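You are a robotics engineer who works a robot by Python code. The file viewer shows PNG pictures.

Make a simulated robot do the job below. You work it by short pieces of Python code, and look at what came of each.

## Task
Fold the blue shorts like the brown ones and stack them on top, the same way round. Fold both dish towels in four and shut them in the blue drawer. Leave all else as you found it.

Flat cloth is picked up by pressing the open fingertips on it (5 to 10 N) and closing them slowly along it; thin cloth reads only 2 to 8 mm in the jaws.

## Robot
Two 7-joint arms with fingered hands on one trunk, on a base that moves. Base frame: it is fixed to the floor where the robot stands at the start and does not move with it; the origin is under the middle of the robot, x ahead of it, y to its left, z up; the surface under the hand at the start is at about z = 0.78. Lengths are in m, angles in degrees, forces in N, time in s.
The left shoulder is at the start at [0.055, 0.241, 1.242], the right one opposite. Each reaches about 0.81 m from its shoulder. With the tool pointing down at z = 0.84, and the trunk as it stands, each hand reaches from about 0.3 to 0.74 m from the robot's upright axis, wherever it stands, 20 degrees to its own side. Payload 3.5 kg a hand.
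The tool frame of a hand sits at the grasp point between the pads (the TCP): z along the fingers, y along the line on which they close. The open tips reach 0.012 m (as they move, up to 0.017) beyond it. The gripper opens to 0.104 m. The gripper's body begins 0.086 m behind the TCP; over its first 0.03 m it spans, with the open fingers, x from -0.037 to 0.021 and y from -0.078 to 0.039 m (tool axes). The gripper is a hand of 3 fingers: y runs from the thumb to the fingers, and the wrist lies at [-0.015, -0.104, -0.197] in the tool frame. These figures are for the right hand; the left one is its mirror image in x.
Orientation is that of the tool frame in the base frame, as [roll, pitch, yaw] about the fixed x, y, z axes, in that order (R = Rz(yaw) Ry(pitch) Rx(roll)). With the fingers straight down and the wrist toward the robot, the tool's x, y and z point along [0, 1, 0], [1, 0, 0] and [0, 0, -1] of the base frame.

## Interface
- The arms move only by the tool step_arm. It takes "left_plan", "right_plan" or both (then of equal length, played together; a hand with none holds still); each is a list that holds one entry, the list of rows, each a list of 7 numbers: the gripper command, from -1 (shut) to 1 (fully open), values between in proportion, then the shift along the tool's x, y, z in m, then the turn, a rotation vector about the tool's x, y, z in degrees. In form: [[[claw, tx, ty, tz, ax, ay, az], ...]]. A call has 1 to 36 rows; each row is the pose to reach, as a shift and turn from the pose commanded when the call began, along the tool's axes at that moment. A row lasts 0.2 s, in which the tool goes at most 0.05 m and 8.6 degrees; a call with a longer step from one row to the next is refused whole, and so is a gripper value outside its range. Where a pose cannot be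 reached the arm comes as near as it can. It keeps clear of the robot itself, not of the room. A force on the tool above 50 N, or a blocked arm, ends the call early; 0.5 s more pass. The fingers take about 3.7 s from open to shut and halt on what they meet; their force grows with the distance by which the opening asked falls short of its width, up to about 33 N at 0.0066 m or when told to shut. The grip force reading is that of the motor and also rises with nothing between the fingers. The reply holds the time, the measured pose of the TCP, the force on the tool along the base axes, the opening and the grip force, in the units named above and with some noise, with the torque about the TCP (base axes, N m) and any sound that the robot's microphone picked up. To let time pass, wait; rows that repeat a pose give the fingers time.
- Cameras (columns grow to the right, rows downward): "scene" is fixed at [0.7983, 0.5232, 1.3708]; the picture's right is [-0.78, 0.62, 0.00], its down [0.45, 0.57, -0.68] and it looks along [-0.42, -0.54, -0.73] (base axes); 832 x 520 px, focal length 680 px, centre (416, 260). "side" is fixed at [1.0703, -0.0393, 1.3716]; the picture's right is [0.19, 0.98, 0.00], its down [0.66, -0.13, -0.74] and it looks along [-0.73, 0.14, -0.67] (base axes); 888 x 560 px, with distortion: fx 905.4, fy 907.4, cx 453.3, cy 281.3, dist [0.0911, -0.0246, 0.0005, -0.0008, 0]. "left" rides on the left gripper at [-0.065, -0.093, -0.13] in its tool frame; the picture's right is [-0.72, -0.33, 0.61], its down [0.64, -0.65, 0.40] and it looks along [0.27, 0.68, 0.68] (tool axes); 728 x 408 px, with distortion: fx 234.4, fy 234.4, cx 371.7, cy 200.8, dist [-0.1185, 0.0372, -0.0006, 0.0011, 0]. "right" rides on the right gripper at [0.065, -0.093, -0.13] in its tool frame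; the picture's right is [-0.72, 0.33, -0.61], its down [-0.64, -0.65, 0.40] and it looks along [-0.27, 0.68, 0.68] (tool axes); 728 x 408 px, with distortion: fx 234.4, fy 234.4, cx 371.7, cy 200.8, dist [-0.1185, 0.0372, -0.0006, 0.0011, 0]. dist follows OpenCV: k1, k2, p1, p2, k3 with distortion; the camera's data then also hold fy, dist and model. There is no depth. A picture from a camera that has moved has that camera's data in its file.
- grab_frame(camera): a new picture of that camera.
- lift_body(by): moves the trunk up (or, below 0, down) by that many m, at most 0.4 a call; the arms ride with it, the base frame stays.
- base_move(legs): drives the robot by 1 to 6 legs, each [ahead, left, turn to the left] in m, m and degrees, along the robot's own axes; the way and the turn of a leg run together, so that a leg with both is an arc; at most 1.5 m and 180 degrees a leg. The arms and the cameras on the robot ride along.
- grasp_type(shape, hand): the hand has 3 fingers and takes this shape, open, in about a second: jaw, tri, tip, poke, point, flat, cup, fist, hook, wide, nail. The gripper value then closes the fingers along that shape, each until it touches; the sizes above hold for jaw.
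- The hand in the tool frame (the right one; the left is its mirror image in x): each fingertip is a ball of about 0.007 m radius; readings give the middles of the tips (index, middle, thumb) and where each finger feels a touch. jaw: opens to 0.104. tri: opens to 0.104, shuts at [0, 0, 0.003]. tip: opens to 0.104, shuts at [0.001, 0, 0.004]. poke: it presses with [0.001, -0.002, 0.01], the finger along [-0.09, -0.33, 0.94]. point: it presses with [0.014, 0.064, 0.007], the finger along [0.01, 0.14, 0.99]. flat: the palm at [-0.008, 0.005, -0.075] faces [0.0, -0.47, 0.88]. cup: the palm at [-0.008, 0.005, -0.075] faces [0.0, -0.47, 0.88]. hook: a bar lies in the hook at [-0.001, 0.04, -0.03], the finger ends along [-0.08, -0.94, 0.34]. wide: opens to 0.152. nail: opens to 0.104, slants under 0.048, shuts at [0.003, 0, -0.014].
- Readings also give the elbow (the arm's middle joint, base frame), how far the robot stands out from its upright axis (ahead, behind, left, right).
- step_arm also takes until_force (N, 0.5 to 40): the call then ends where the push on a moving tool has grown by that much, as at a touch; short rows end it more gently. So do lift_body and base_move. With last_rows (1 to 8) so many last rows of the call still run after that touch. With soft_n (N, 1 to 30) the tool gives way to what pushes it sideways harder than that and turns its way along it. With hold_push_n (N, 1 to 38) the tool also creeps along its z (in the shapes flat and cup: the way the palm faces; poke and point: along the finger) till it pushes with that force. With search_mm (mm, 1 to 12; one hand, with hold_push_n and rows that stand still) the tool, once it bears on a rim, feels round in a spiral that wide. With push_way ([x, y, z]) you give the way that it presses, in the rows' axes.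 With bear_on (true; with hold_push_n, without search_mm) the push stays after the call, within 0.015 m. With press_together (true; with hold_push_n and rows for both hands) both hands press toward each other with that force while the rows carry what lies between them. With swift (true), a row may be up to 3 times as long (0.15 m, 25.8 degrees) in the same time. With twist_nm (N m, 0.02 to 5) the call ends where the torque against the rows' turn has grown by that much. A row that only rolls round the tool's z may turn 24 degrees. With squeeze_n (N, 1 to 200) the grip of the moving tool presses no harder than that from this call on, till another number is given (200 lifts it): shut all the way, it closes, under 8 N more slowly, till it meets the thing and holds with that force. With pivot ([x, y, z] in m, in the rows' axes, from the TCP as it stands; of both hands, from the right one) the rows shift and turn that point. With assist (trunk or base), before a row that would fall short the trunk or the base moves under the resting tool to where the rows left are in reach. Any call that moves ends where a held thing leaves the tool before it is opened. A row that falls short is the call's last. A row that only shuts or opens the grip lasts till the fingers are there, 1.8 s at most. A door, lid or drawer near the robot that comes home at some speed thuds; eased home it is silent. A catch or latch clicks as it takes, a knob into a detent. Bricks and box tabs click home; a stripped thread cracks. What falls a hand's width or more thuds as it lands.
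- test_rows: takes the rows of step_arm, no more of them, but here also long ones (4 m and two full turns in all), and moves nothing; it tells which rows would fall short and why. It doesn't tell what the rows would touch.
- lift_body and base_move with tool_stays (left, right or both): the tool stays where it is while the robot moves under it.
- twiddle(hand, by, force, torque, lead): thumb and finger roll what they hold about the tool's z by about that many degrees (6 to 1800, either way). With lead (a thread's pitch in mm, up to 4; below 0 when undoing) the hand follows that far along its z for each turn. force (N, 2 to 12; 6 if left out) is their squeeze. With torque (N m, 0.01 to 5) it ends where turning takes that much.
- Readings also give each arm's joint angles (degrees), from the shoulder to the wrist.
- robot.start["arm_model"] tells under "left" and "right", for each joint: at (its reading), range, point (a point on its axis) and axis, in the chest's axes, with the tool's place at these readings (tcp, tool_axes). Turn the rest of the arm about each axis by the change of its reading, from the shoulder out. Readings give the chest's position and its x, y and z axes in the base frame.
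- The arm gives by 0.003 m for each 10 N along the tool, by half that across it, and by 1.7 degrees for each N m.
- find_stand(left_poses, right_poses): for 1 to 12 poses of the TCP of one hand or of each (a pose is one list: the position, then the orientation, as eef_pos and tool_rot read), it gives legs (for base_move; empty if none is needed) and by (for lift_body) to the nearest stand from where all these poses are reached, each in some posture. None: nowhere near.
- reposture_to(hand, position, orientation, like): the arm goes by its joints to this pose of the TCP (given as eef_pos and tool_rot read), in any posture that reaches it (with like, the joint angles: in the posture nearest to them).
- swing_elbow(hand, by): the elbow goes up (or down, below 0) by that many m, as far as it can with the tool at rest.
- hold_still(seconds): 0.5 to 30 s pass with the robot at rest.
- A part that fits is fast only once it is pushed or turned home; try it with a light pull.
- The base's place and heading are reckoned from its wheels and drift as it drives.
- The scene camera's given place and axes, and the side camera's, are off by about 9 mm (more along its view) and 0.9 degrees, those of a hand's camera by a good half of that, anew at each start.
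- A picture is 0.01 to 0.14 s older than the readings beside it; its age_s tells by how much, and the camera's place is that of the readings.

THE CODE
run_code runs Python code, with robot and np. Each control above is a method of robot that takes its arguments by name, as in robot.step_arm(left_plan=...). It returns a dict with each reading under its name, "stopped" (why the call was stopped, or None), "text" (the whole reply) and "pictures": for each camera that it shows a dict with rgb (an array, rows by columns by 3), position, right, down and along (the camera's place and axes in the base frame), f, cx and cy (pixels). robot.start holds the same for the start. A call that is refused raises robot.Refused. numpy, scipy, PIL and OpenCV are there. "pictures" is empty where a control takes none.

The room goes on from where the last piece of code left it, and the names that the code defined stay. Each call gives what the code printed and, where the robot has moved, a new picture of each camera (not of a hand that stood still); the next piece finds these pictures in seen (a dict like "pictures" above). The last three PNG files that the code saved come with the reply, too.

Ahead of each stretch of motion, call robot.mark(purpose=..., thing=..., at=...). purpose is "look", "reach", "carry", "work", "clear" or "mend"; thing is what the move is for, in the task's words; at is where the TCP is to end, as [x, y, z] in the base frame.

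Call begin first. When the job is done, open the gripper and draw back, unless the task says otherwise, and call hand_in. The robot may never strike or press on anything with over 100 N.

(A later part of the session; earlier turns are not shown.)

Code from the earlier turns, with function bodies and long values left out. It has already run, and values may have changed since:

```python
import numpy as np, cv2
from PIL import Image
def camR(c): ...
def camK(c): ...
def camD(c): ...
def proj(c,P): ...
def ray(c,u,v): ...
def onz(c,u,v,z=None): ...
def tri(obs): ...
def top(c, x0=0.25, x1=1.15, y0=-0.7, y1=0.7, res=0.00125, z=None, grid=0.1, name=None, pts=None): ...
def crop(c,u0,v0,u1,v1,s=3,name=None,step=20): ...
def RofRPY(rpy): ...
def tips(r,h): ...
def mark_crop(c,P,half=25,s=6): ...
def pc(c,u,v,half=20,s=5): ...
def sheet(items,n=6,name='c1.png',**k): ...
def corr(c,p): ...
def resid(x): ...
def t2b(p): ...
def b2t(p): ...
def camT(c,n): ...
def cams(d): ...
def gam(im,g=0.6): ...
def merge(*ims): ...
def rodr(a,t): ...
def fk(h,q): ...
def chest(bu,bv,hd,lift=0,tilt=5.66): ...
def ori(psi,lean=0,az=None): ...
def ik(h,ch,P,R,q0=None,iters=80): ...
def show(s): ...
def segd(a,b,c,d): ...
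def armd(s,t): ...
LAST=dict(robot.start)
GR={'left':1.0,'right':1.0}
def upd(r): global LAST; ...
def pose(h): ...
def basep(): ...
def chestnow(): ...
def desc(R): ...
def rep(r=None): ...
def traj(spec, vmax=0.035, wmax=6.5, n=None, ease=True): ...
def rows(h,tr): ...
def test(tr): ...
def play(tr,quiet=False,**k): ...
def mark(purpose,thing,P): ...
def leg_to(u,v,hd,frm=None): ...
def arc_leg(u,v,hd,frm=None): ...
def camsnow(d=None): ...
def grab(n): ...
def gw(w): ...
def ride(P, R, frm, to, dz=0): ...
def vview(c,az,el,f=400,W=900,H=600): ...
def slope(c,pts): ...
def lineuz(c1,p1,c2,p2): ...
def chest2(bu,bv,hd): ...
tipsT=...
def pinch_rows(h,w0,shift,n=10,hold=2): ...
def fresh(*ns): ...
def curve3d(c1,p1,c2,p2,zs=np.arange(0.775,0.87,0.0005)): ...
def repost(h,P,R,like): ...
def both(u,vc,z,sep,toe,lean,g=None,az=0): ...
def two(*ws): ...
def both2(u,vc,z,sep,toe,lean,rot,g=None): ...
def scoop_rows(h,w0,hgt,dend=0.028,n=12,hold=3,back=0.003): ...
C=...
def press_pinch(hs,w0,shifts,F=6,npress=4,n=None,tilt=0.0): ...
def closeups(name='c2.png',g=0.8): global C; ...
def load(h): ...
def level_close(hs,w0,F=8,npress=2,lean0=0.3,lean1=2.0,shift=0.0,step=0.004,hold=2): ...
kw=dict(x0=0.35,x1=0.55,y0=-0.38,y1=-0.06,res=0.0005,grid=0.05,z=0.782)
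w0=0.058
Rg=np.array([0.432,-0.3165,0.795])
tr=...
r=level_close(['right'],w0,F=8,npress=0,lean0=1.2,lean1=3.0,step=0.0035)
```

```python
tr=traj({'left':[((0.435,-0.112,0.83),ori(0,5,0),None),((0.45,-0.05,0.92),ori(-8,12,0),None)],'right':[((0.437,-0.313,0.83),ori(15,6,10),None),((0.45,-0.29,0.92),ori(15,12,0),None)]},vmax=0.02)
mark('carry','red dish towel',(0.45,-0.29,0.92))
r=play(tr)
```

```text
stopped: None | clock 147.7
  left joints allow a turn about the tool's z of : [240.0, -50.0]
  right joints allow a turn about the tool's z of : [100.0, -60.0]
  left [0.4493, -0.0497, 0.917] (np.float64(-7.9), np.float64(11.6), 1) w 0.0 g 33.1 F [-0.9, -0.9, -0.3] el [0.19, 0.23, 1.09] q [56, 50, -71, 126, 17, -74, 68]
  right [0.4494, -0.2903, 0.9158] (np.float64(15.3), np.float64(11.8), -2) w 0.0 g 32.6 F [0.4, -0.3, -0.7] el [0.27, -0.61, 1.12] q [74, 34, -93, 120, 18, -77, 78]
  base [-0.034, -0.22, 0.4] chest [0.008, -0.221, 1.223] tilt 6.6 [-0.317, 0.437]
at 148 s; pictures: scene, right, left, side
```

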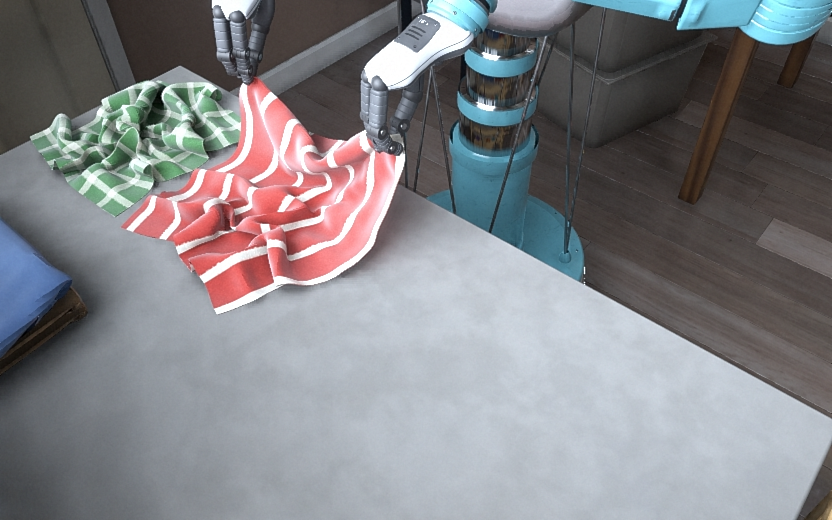

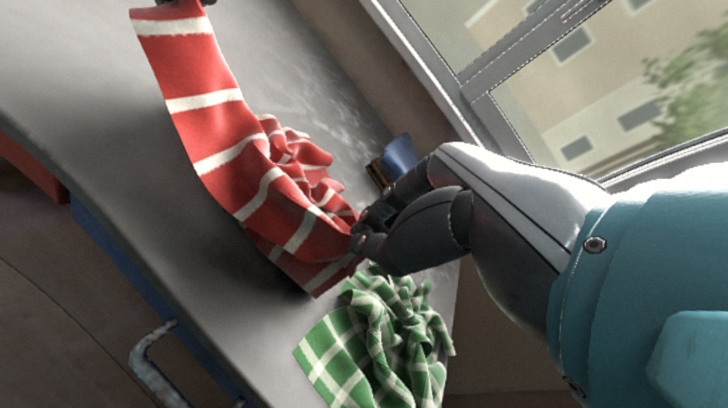

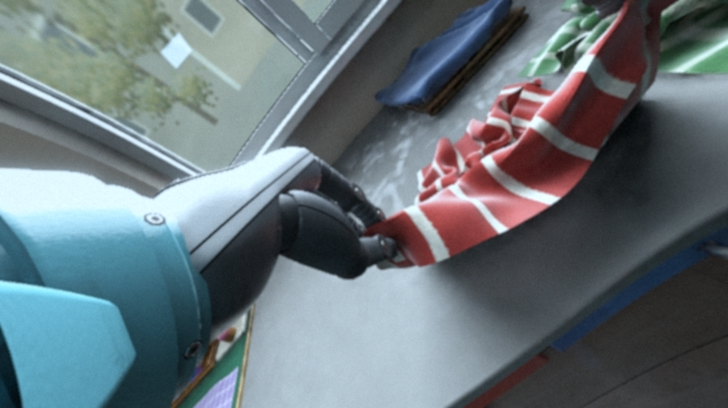

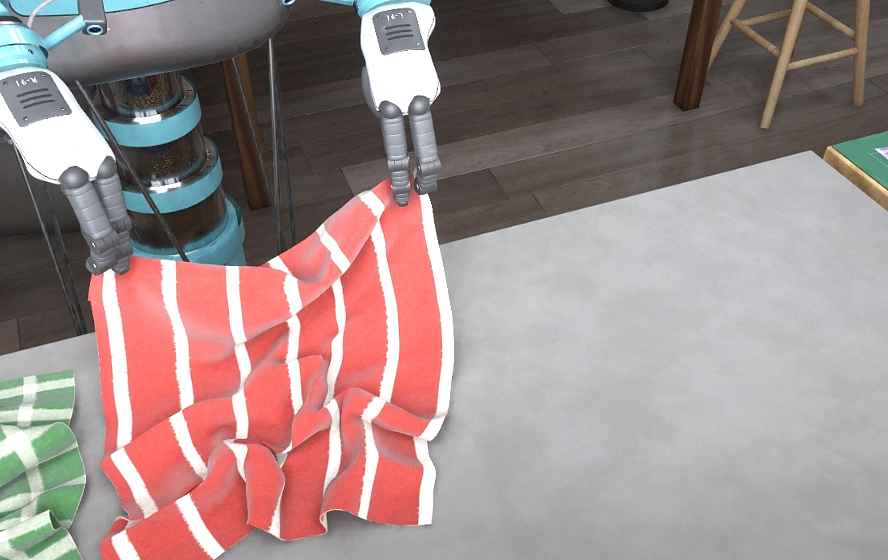

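```python
tr=traj(two(both2(0.49,-0.155,1.03,0.26,12,28,0),both2(0.52,-0.145,1.15,0.272,12,45,0),both2(0.53,-0.14,1.27,0.275,12,58,0)),vmax=0.035)
r=test(tr)
if 'short' not in r['text']:
    mark('carry','red dish towel',(0.53,-0.28,1.27))
    r=play(tr)
```

```text
13 rows: every row is in reach
left fingertips at the last pose, as now bent (base frame): [[0.527, 0.097, 1.273], [0.519, 0.114, 1.272], [0.518, 0.101, 1.264]]
right fingertips at the last pose, as now bent (base frame): [[0.58, -0.157, 1.271], [0.579, -0.174, 1.271], [0.573, -0.165, 1.266]]
stopped: None | clock 152.0
  left joints allow a turn about the tool's z of : [260.0, -60.0]
  right joints allow a turn about the tool's z of : [40.0, -250.0]
  left [0.5287, -0.0014, 1.2696] (np.float64(-11.8), np.float64(58.2), 0) w 0.0 g 32.9 F [0.0, -0.8, -1.7] el [0.2, 0.27, 1.18] q [78, 59, -52, 132, 13, -64, 58]
  right [0.5294, -0.2778, 1.2695] (np.float64(12.0), np.float64(58.1), 0) w 0.0 g 32.8 F [0.5, -0.2, -0.9] el [0.3, -0.59, 1.25] q [100, 31, -80, 124, 6, -86, 72]
  base [-0.034, -0.22, 0.4] chest [0.008, -0.221, 1.224] tilt 6.5 [-0.317, 0.437]
at 152 s; pictures: scene, right, left, side
```

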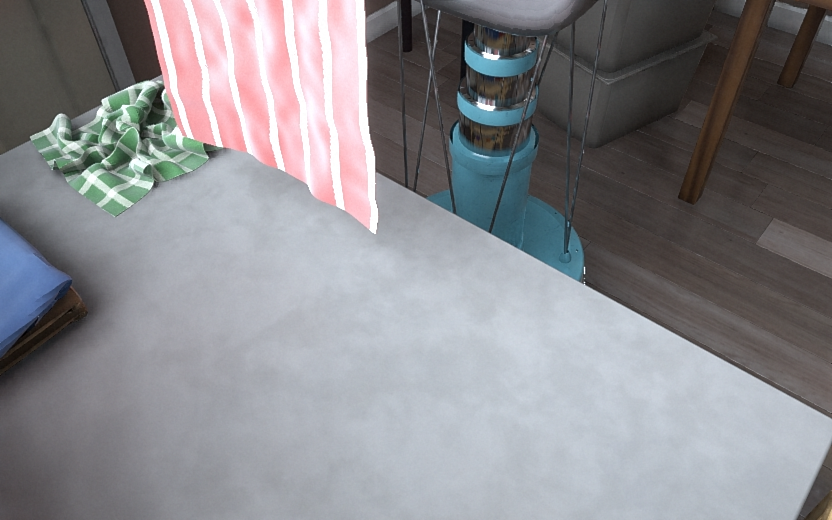

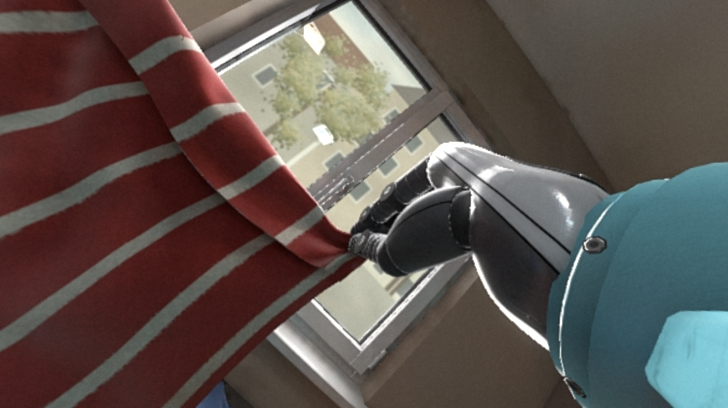

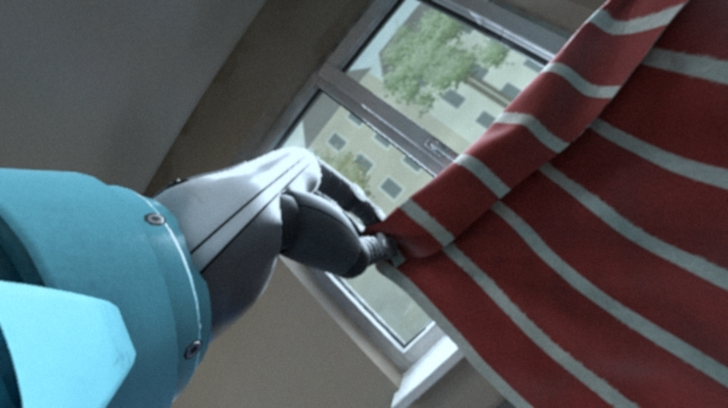

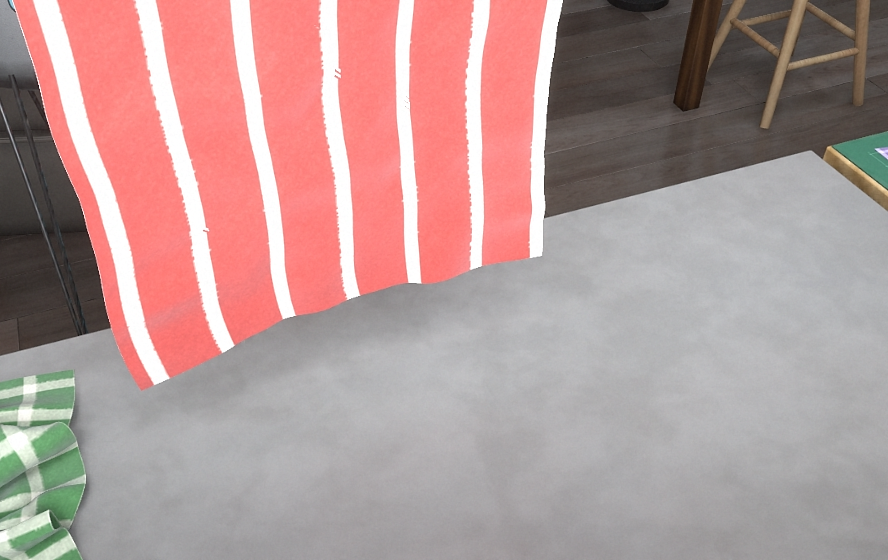

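```python
C=fresh()
print(tri([(C['side'],141,390),(C['scene'],182,137)]),tri([(C['side'],542,256),(C['scene'],376,234)]))
print('mid',tri([(C['side'],351,298),(C['scene'],282,171)]))
for a,b in [((231,347),(219,147)),((289,317),(249,153)),((416,283),(310,193)),((476,268),(341,210))]: print(tri([(C['side'],*a),(C['scene'],*b)])[0].round(3))
Image.fromarray(gam(np.hstack([vview(C['left'],-20,-10,f=300,W=600,H=500)['rgb'],vview(C['right'],20,-10,f=300,W=600,H=500)['rgb']]),0.6)).save('c2.png')
```

```text
(array([ 0.56091741, -0.28707551,  0.8816678 ]), [0.001405430766656846, 0.0014054307666567835]) (array([0.55395775, 0.02244422, 0.90168951]), [0.000512179942870744, 0.0005121799428707041])
mid (array([ 0.54018823, -0.12950843,  0.89601141]), [0.0007532398243632399, 0.0007532398243631979])
[ 0.554 -0.223  0.893]
[ 0.545 -0.178  0.899]
[ 0.546 -0.079  0.897]
[ 0.548 -0.031  0.9  ]
at 154 s; pictures: c2.png
```

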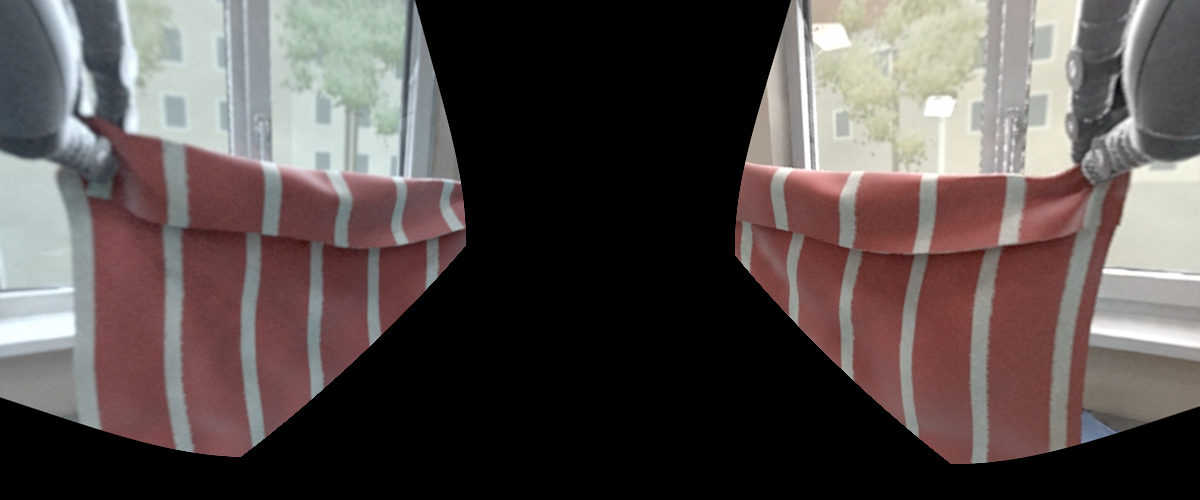

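```python
ST7=(-0.01,0.15,0.0)
mark('carry','red dish towel',(0.55,0.09,1.27))
r=upd(robot.base_move(legs=[arc_leg(*ST7)])); rep(r)
vc=0.23; sep=0.276
def bz(u,z,lean,dz=0.008,toe=12,g=None,rot=0,sep_=None,vc_=None):
    l,rr=both2(u,vc if vc_ is None else vc_,z,sep if sep_ is None else sep_,toe,lean,rot,g)
    return (l[0]-[0,0,dz],l[1],g),(rr[0]+[0,0,dz],rr[1],g)
tr=traj(two(bz(0.42,1.205,42),bz(0.385,1.17,36),bz(0.42,1.148,36),bz(0.50,1.11,36),bz(0.60,1.03,34),bz(0.68,0.96,30),bz(0.705,0.935,25)),vmax=0.025)
r2=test(tr)
```

```text
stopped: None | clock 156.5
  left [0.5545, 0.3626, 1.2693] (np.float64(-12.3), np.float64(58.2), -1) w 0.0 g 33.0 F [-0.0, -1.0, -1.3] el [0.22, 0.63, 1.18] q [78, 59, -52, 132, 13, -64, 58]
  right [0.5534, 0.0865, 1.2695] (np.float64(11.6), np.float64(58.1), 0) w 0.0 g 33.2 F [0.5, -0.3, -0.8] el [0.32, -0.23, 1.25] q [100, 31, -80, 124, 6, -86, 72]
  base [-0.008, 0.146, -0.2] chest [0.032, 0.147, 1.224] tilt 6.5 [-0.318, 0.436]
28 rows: left hand would fall short: row 5, 6, 7, 8, 9, 10, 11, 12, 13, 14 (row 5: joint 4 at its end (1 is at the shoulder); short by 0.023 m and 2.0 degrees; another posture of the arm reaches the last pose; with assist the robot looks for a place from which the rows are in reach)
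right hand would fall short: row 8, 9, 10, 11 (row 8: joint 4, 6 at its end (1 is at the shoulder); short by 0.012 m and 1.0 degrees; another posture of the arm reaches the last pose; with assist the robot looks for a place from which the rows are in reach)
left fingertips at the last pose, as now bent (base frame): [[0.628, 0.494, 0.926], [0.619, 0.512, 0.928], [0.614, 0.498, 0.925]]
right fingertips at the last pose, as now bent (base frame): [[0.678, 0.24, 0.941], [0.677, 0.224, 0.943], [0.669, 0.232, 0.941]]
at 157 s; pictures: scene, right, left, side
```

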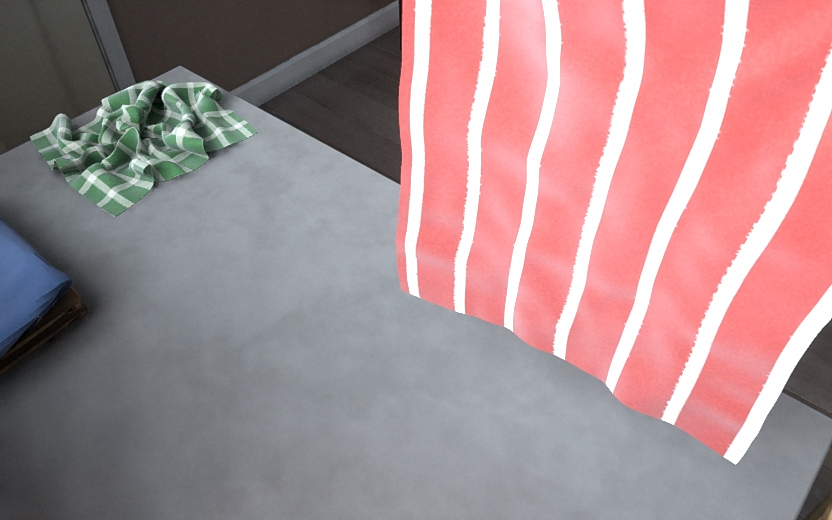

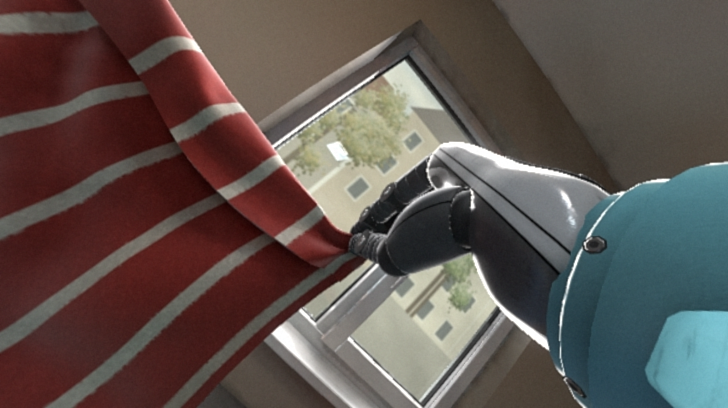

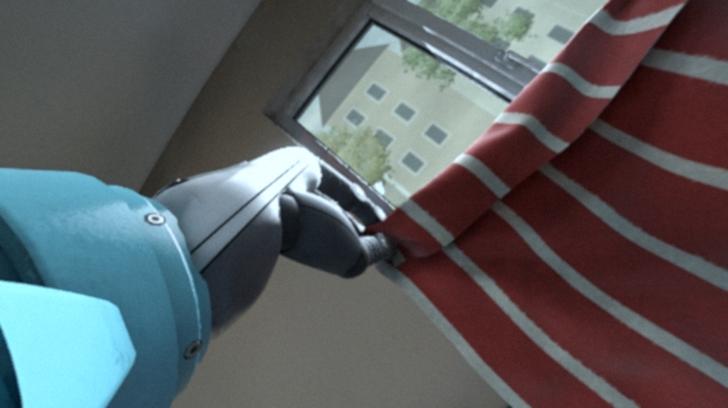

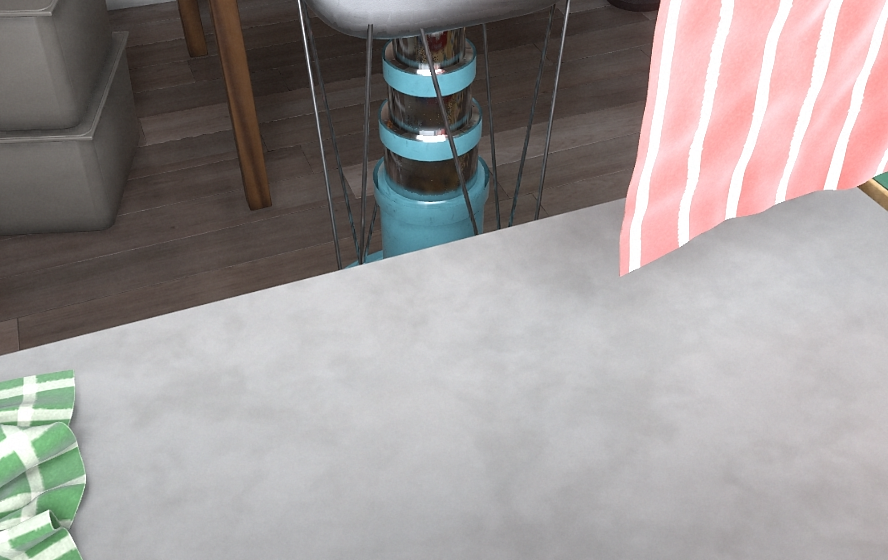

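```python
tr=traj(two(bz(0.475,1.205,42),bz(0.44,1.168,32),bz(0.47,1.146,33),bz(0.54,1.105,35),bz(0.635,1.025,35),bz(0.71,0.958,33),bz(0.735,0.933,30)),vmax=0.025)
r2=test(tr)
if 'short' not in r2['text']:
    mark('work','red dish towel',(0.735,0.092,0.94))
    r=play(tr)
    C=fresh()
    kw=dict(x0=0.35,x1=0.85,y0=-0.05,y1=0.5,res=0.001,grid=0.05,z=0.782)
    Image.fromarray(np.hstack([top(C['scene'],**kw),top(C['side'],**kw)])).save('c1.png')
```

```text
26 rows: left hand would fall short: row 6, 7, 8, 9, 10 (row 6: joint 4 at its end (1 is at the shoulder); short by 0.02 m and 3.0 degrees; another posture of the arm reaches the last pose; with assist the robot looks for a place from which the rows are in reach)
left fingertips at the last pose, as now bent (base frame): [[0.657, 0.5, 0.925], [0.648, 0.518, 0.926], [0.644, 0.504, 0.922]]
right fingertips at the last pose, as now bent (base frame): [[0.707, 0.246, 0.94], [0.706, 0.23, 0.942], [0.699, 0.238, 0.939]]
at 157 s; pictures: scene, side
```

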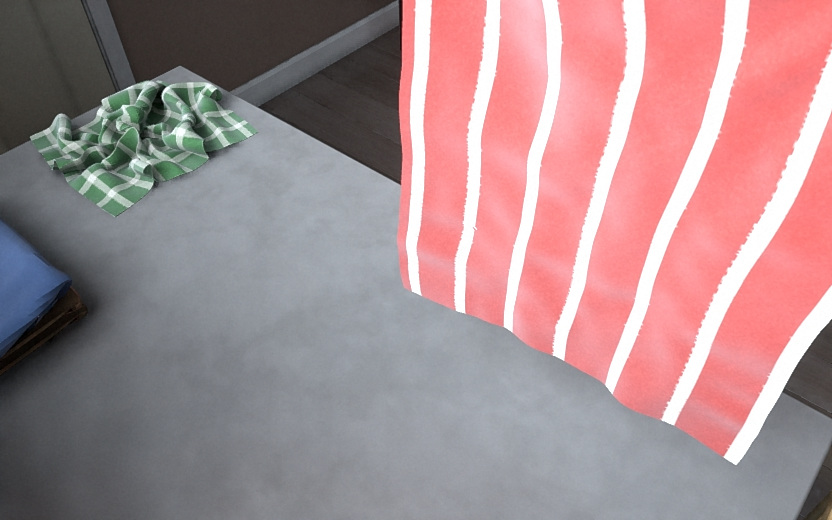

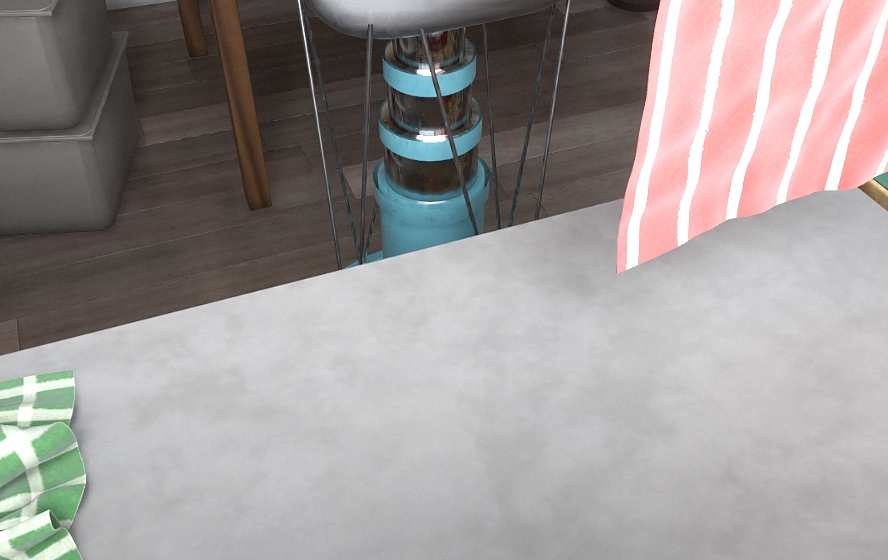

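```python
for u0,ln in ((0.45,22),(0.46,24),(0.47,27)):
    tr=traj(two(bz(u0+0.035,1.205,ln+12),bz(u0,1.168,ln),bz(u0+0.03,1.146,ln+3),bz(0.55,1.105,31),bz(0.64,1.025,34),bz(0.715,0.958,33),bz(0.74,0.933,30)),vmax=0.025)
    r2=test(tr)
    if 'short' not in r2['text']: break
if 'short' not in r2['text']:
    mark('work','red dish towel',(0.74,0.092,0.94))
    r=play(tr)
    C=fresh()
    kw=dict(x0=0.35,x1=0.85,y0=-0.05,y1=0.5,res=0.001,grid=0.05,z=0.782)
    Image.fromarray(np.hstack([top(C['scene'],**kw),top(C['side'],**kw)])).save('c1.png')
```

```text
25 rows: every row is in reach
left fingertips at the last pose, as now bent (base frame): [[0.662, 0.501, 0.925], [0.653, 0.519, 0.926], [0.649, 0.505, 0.922]]
right fingertips at the last pose, as now bent (base frame): [[0.712, 0.247, 0.94], [0.711, 0.231, 0.942], [0.704, 0.24, 0.939]]
stopped: None | clock 162.7
  left joints allow a turn about the tool's z of : [10.0, -80.0]
  right joints allow a turn about the tool's z of : [40.0, -20.0]
  left [0.7405, 0.3677, 0.9256] (np.float64(-12.1), np.float64(30.0), 0) w 0.0 g 32.7 F [-1.2, -0.7, -0.3] el [0.3, 0.51, 1.1] q [68, 29, -70, 59, 17, -24, 47]
  right [0.7401, 0.0928, 0.9412] (np.float64(11.9), np.float64(30.3), 0) w 0.0 g 33.3 F [0.4, -0.1, -0.5] el [0.34, -0.11, 1.12] q [77, 8, -86, 51, 8, -36, 70]
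  base [-0.008, 0.147, -0.2] chest [0.032, 0.147, 1.224] tilt 6.5 [-0.318, 0.436]
at 163 s; pictures: scene, right, left, side, c1.png
```

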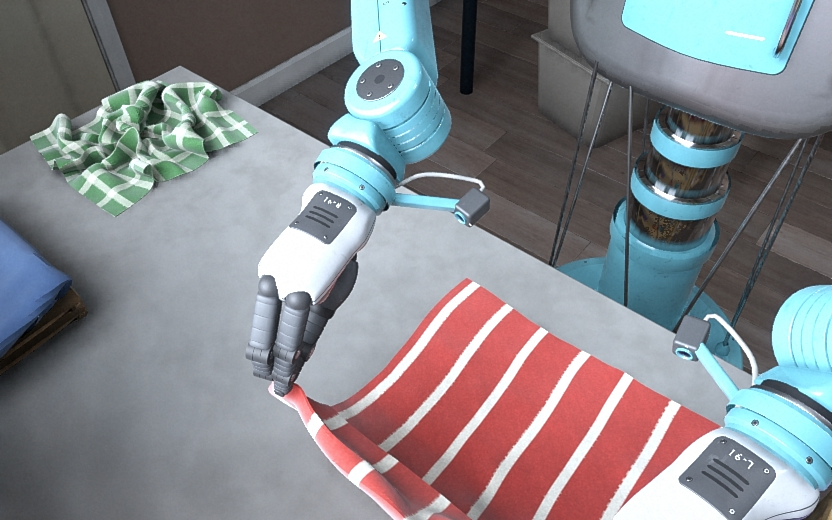

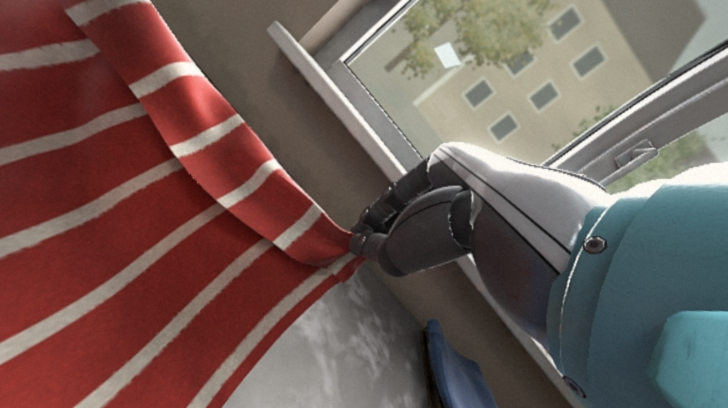

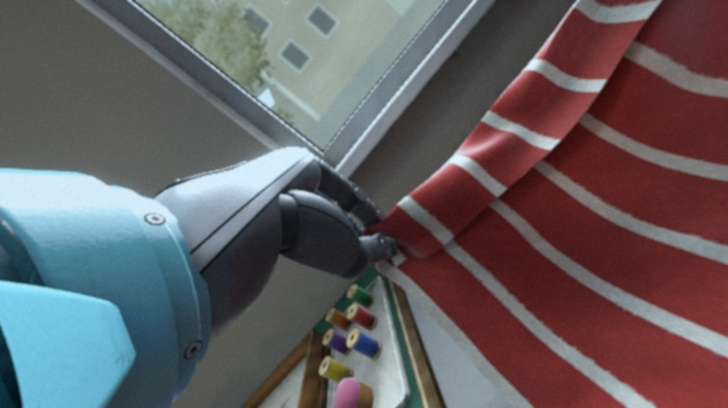

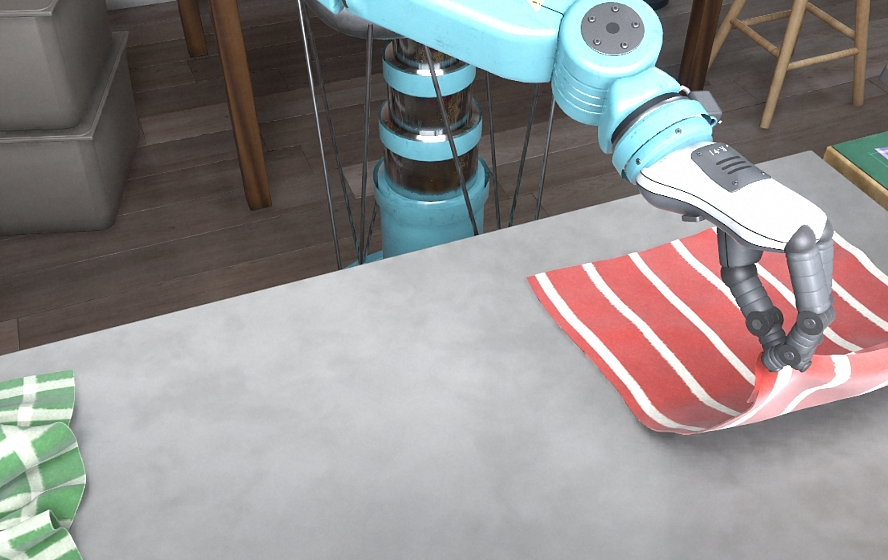

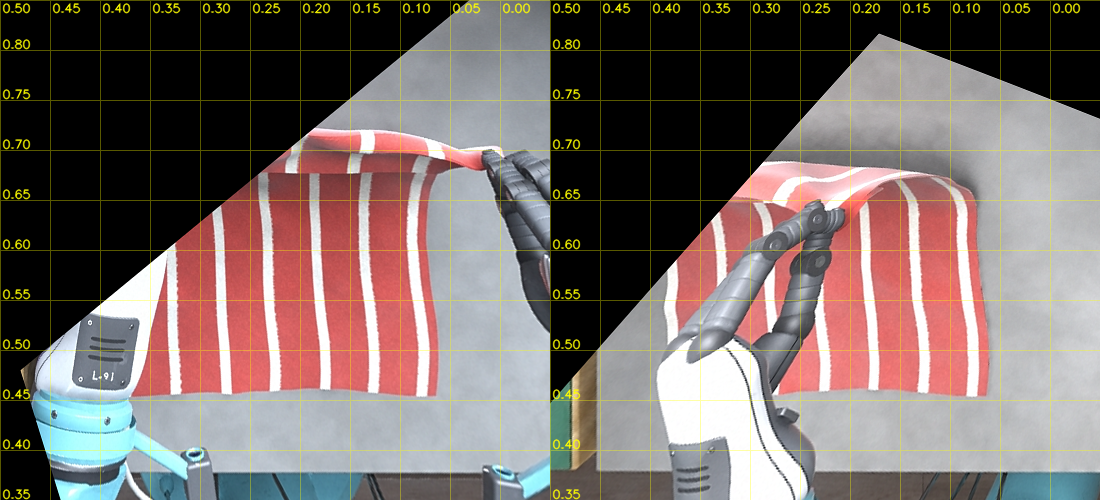

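```python
vc=0.225
def bzz(u,z,lean,du=0.008,dz=0.0,**k):
    l,rr=bz(u,z,lean,dz=dz,**k); return (l[0]+[du,0,0],l[1],l[2]),(rr[0]-[du,0,0],rr[1],rr[2])
tr=traj(two(bzz(0.68,0.922,18,0.002,0.007),bzz(0.61,0.897,2,0.005,0.004),bzz(0.55,0.862,-14,0.008,0.002),bzz(0.512,0.832,-26)),vmax=0.022)
r2=test(tr)
if 'short' not in r2['text']:
    mark('work','red dish towel',(0.504,0.087,0.83))
    r=play(tr)
    C=fresh()
    kw=dict(x0=0.35,x1=0.8,y0=-0.02,y1=0.48,res=0.001,grid=0.05,z=0.782)
    Image.fromarray(np.hstack([top(C['scene'],**kw),top(C['side'],**kw)])).save('c1.png')
```

```text
15 rows: every row is in reach
left fingertips at the last pose, as now bent (base frame): [[0.443, 0.451, 0.824], [0.437, 0.47, 0.829], [0.433, 0.456, 0.833]]
right fingertips at the last pose, as now bent (base frame): [[0.477, 0.193, 0.826], [0.48, 0.178, 0.831], [0.472, 0.186, 0.834]]
stopped: None | clock 166.7
  left joints allow a turn about the tool's z of : [60.0, -90.0]
  right joints allow a turn about the tool's z of : [70.0, -60.0]
  left [0.5194, 0.3623, 0.8314] (np.float64(-11.9), np.float64(26.1), -180) w 0.0 g 33.0 F [0.3, 0.6, 0.6] el [0.29, 0.55, 1.12] q [71, 37, -81, 75, 72, -66, 28]
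  right [0.5039, 0.0859, 0.8331] (np.float64(11.9), np.float64(26.2), -179) w 0.0 g 32.8 F [0.7, 1.1, 0.7] el [0.33, -0.16, 1.12] q [75, 18, -88, 72, 67, -68, 47]
  base [-0.008, 0.147, -0.2] chest [0.032, 0.147, 1.224] tilt 6.5 [-0.318, 0.436]
at 167 s; pictures: scene, right, left, side, c1.png
```

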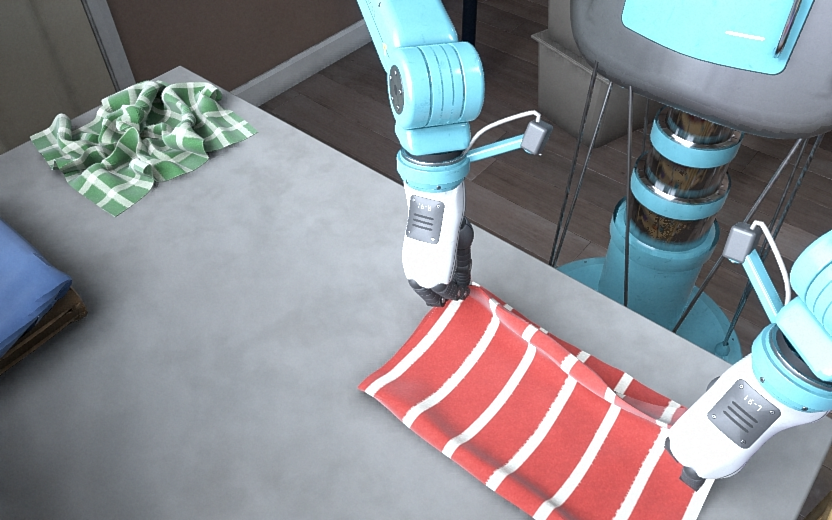

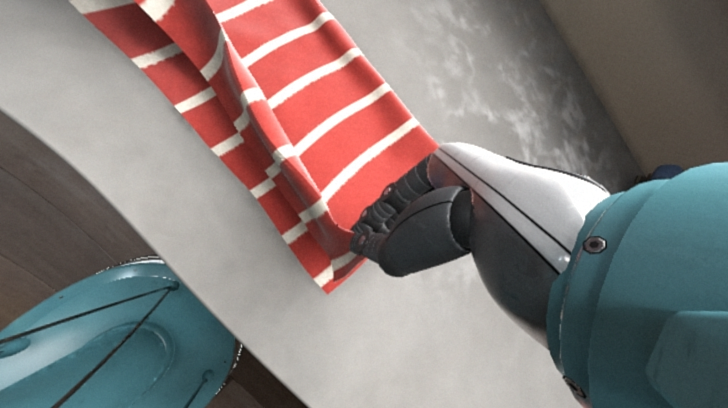

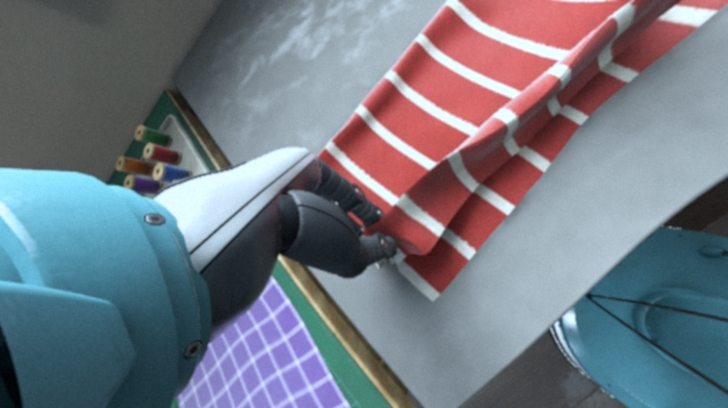

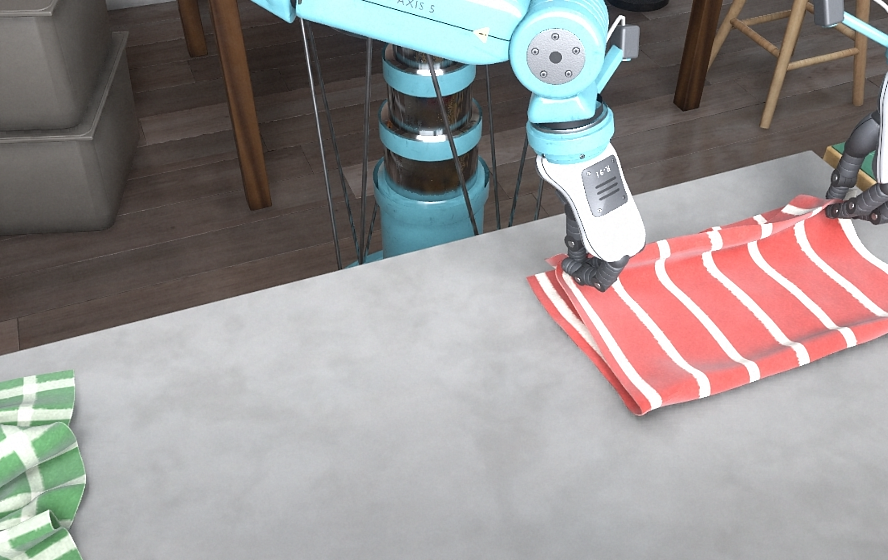

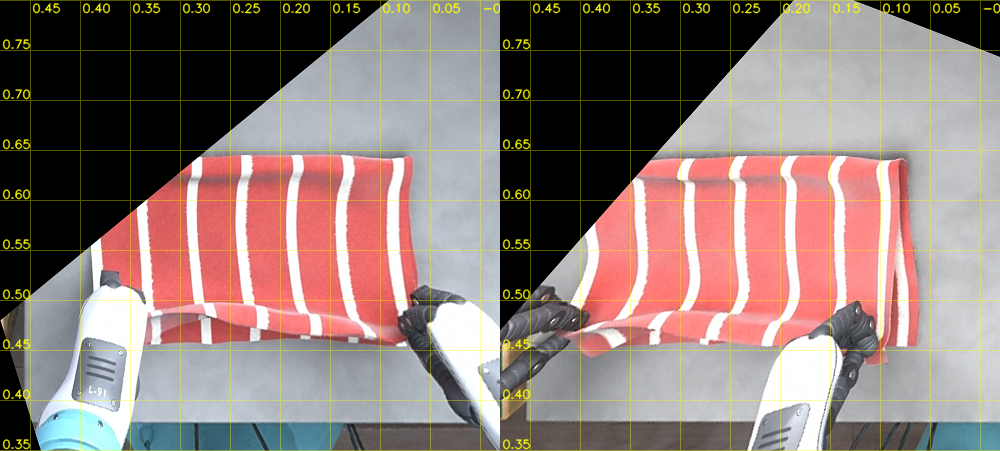

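```python
Image.fromarray(np.hstack([crop(C['left'],380,0,700,320,s=2),crop(C['right'],80,0,400,320,s=2)])).save('c1.png')
Image.fromarray(crop(C['side'],520,170,888,330,s=3)).save('c2.png')
kw=dict(x0=0.42,x1=0.56,y0=0.03,y1=0.42,res=0.0006,grid=0.02)
Image.fromarray(np.vstack([np.hstack([top(C['left'],z=z,**kw),top(C['right'],z=z,**kw)]) for z in (0.782,0.80,0.815)])).save('c3.png')
```

```text
at 167 s; pictures: c1.png, c2.png, c3.png
```

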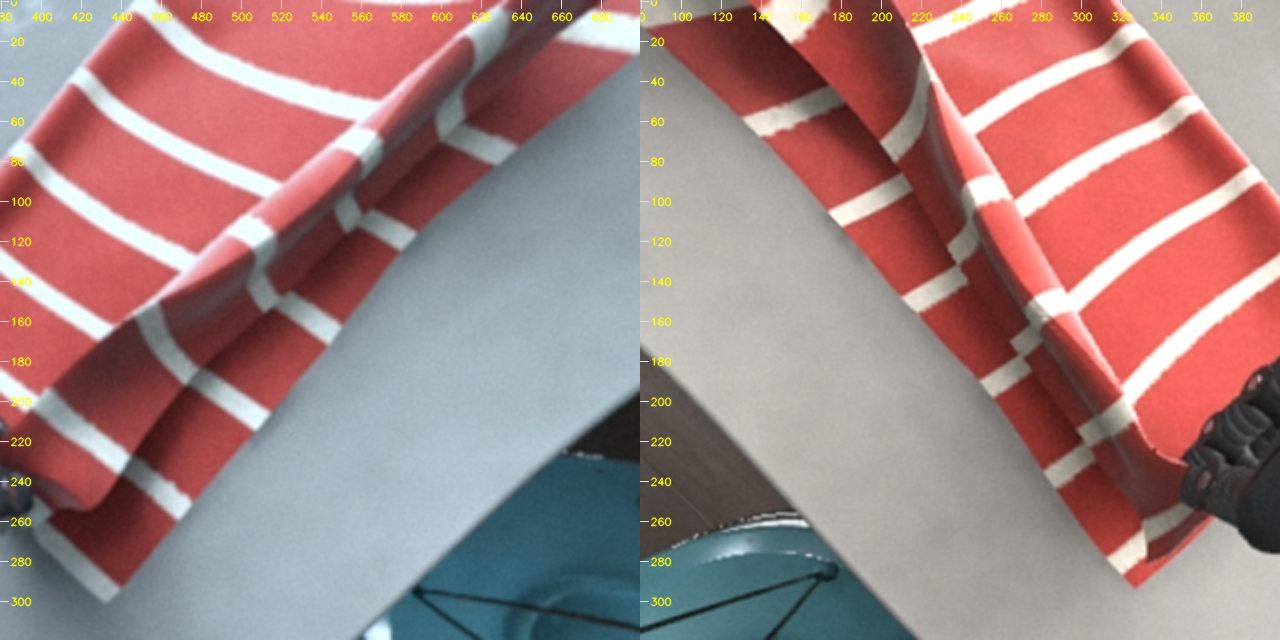

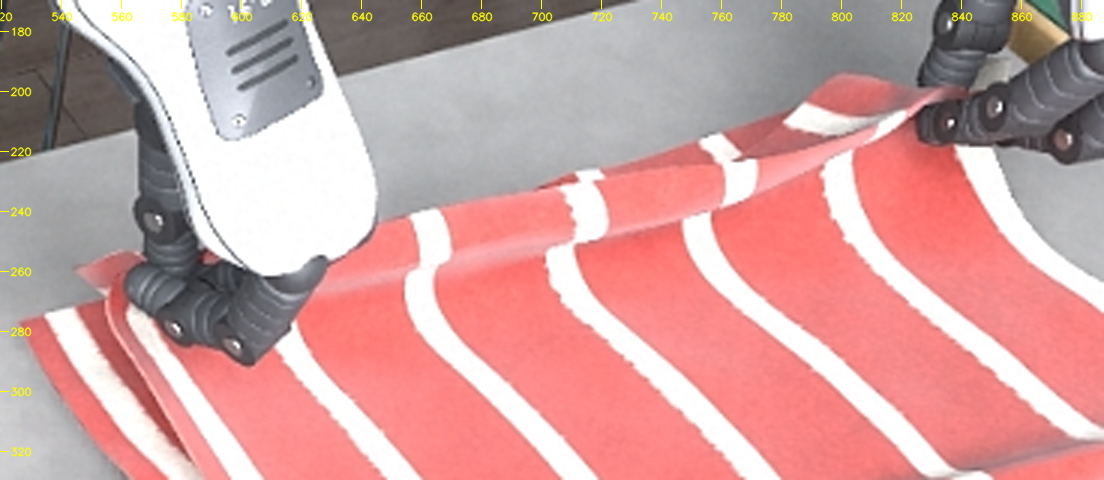

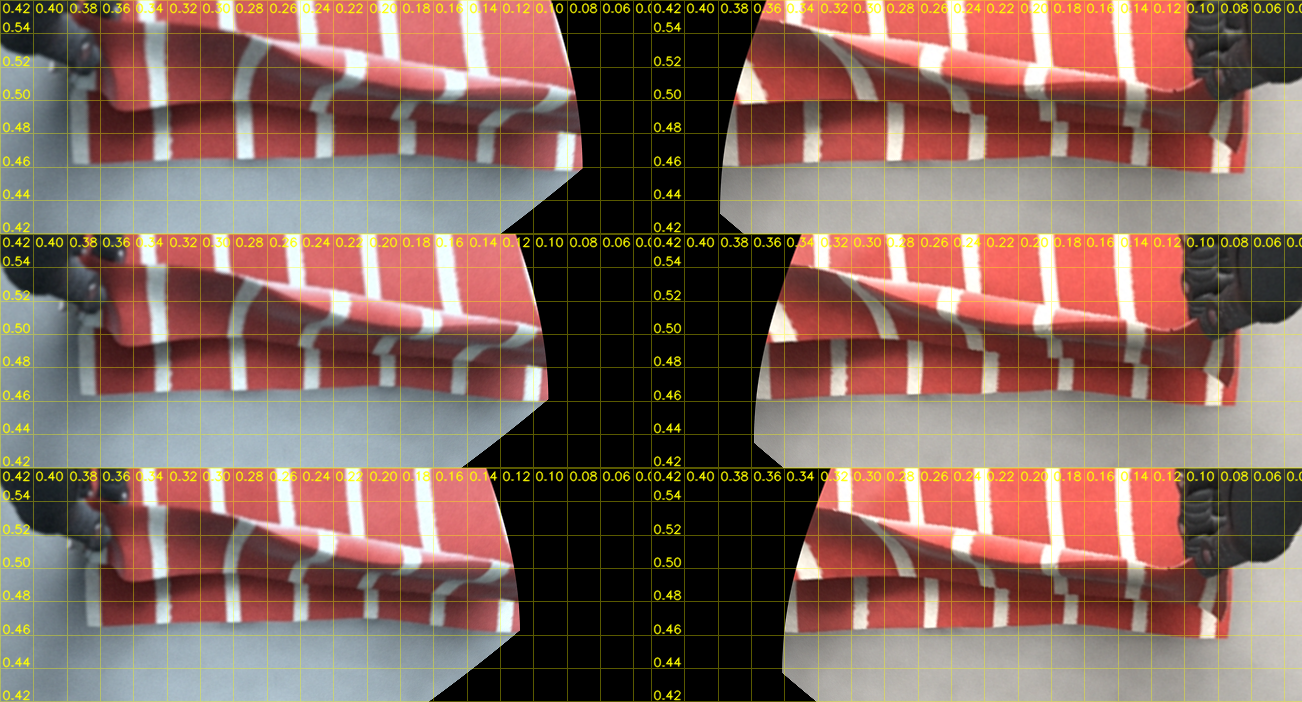

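```python
tr=traj(two(bzz(0.508,0.812,-16,0.006),bzz(0.506,0.7965,-3,0.006),bzz(0.502,0.7955,1,0.006,g=gw(0.018)),bzz(0.492,0.7965,3,0.006,g=gw(0.04),sep_=0.282),bzz(0.482,0.812,4,0.006,g=gw(0.046),sep_=0.286),bzz(0.48,0.885,4,0.006,g=gw(0.056),sep_=0.286)),vmax=0.02)
r2=test(tr)
if 'short' not in r2['text']:
    mark('clear','red dish towel',(0.474,0.082,0.885))
    r=play(tr)
    C=fresh()
    kw=dict(x0=0.35,x1=0.8,y0=-0.02,y1=0.48,res=0.001,grid=0.05,z=0.783)
    Image.fromarray(np.hstack([top(C['scene'],**kw),top(C['side'],**kw)])).save('c1.png')
    Image.fromarray(np.hstack([top(C['left'],**kw),top(C['right'],**kw)])).save('c2.png')
```

```text
18 rows: every row is in reach
left fingertips at the last pose, as now bent (base frame): [[0.412, 0.451, 0.881], [0.404, 0.469, 0.885], [0.4, 0.455, 0.884]]
right fingertips at the last pose, as now bent (base frame): [[0.453, 0.184, 0.88], [0.452, 0.168, 0.884], [0.445, 0.177, 0.884]]
stopped: None | clock 170.9
  left joints allow a turn about the tool's z of : [200.0, -120.0]
  right joints allow a turn about the tool's z of : [110.0, -50.0]
  left [0.4862, 0.3685, 0.8854] (np.float64(-12.1), np.float64(4.2), 2) w 0.0543 g 0.1 F [-0.2, 0.0, 0.0] el [0.21, 0.63, 1.12] q [62, 58, -78, 117, 31, -58, 59]
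  right [0.4737, 0.0825, 0.8851] (np.float64(12.2), np.float64(3.7), 3) w 0.0543 g 0.1 F [0.1, 0.1, -0.4] el [0.3, -0.23, 1.11] q [74, 31, -92, 113, 26, -74, 78]
  base [-0.008, 0.147, -0.2] chest [0.032, 0.147, 1.224] tilt 6.5 [-0.318, 0.436]
at 171 s; pictures: scene, right, left, side, c1.png, c2.png
```

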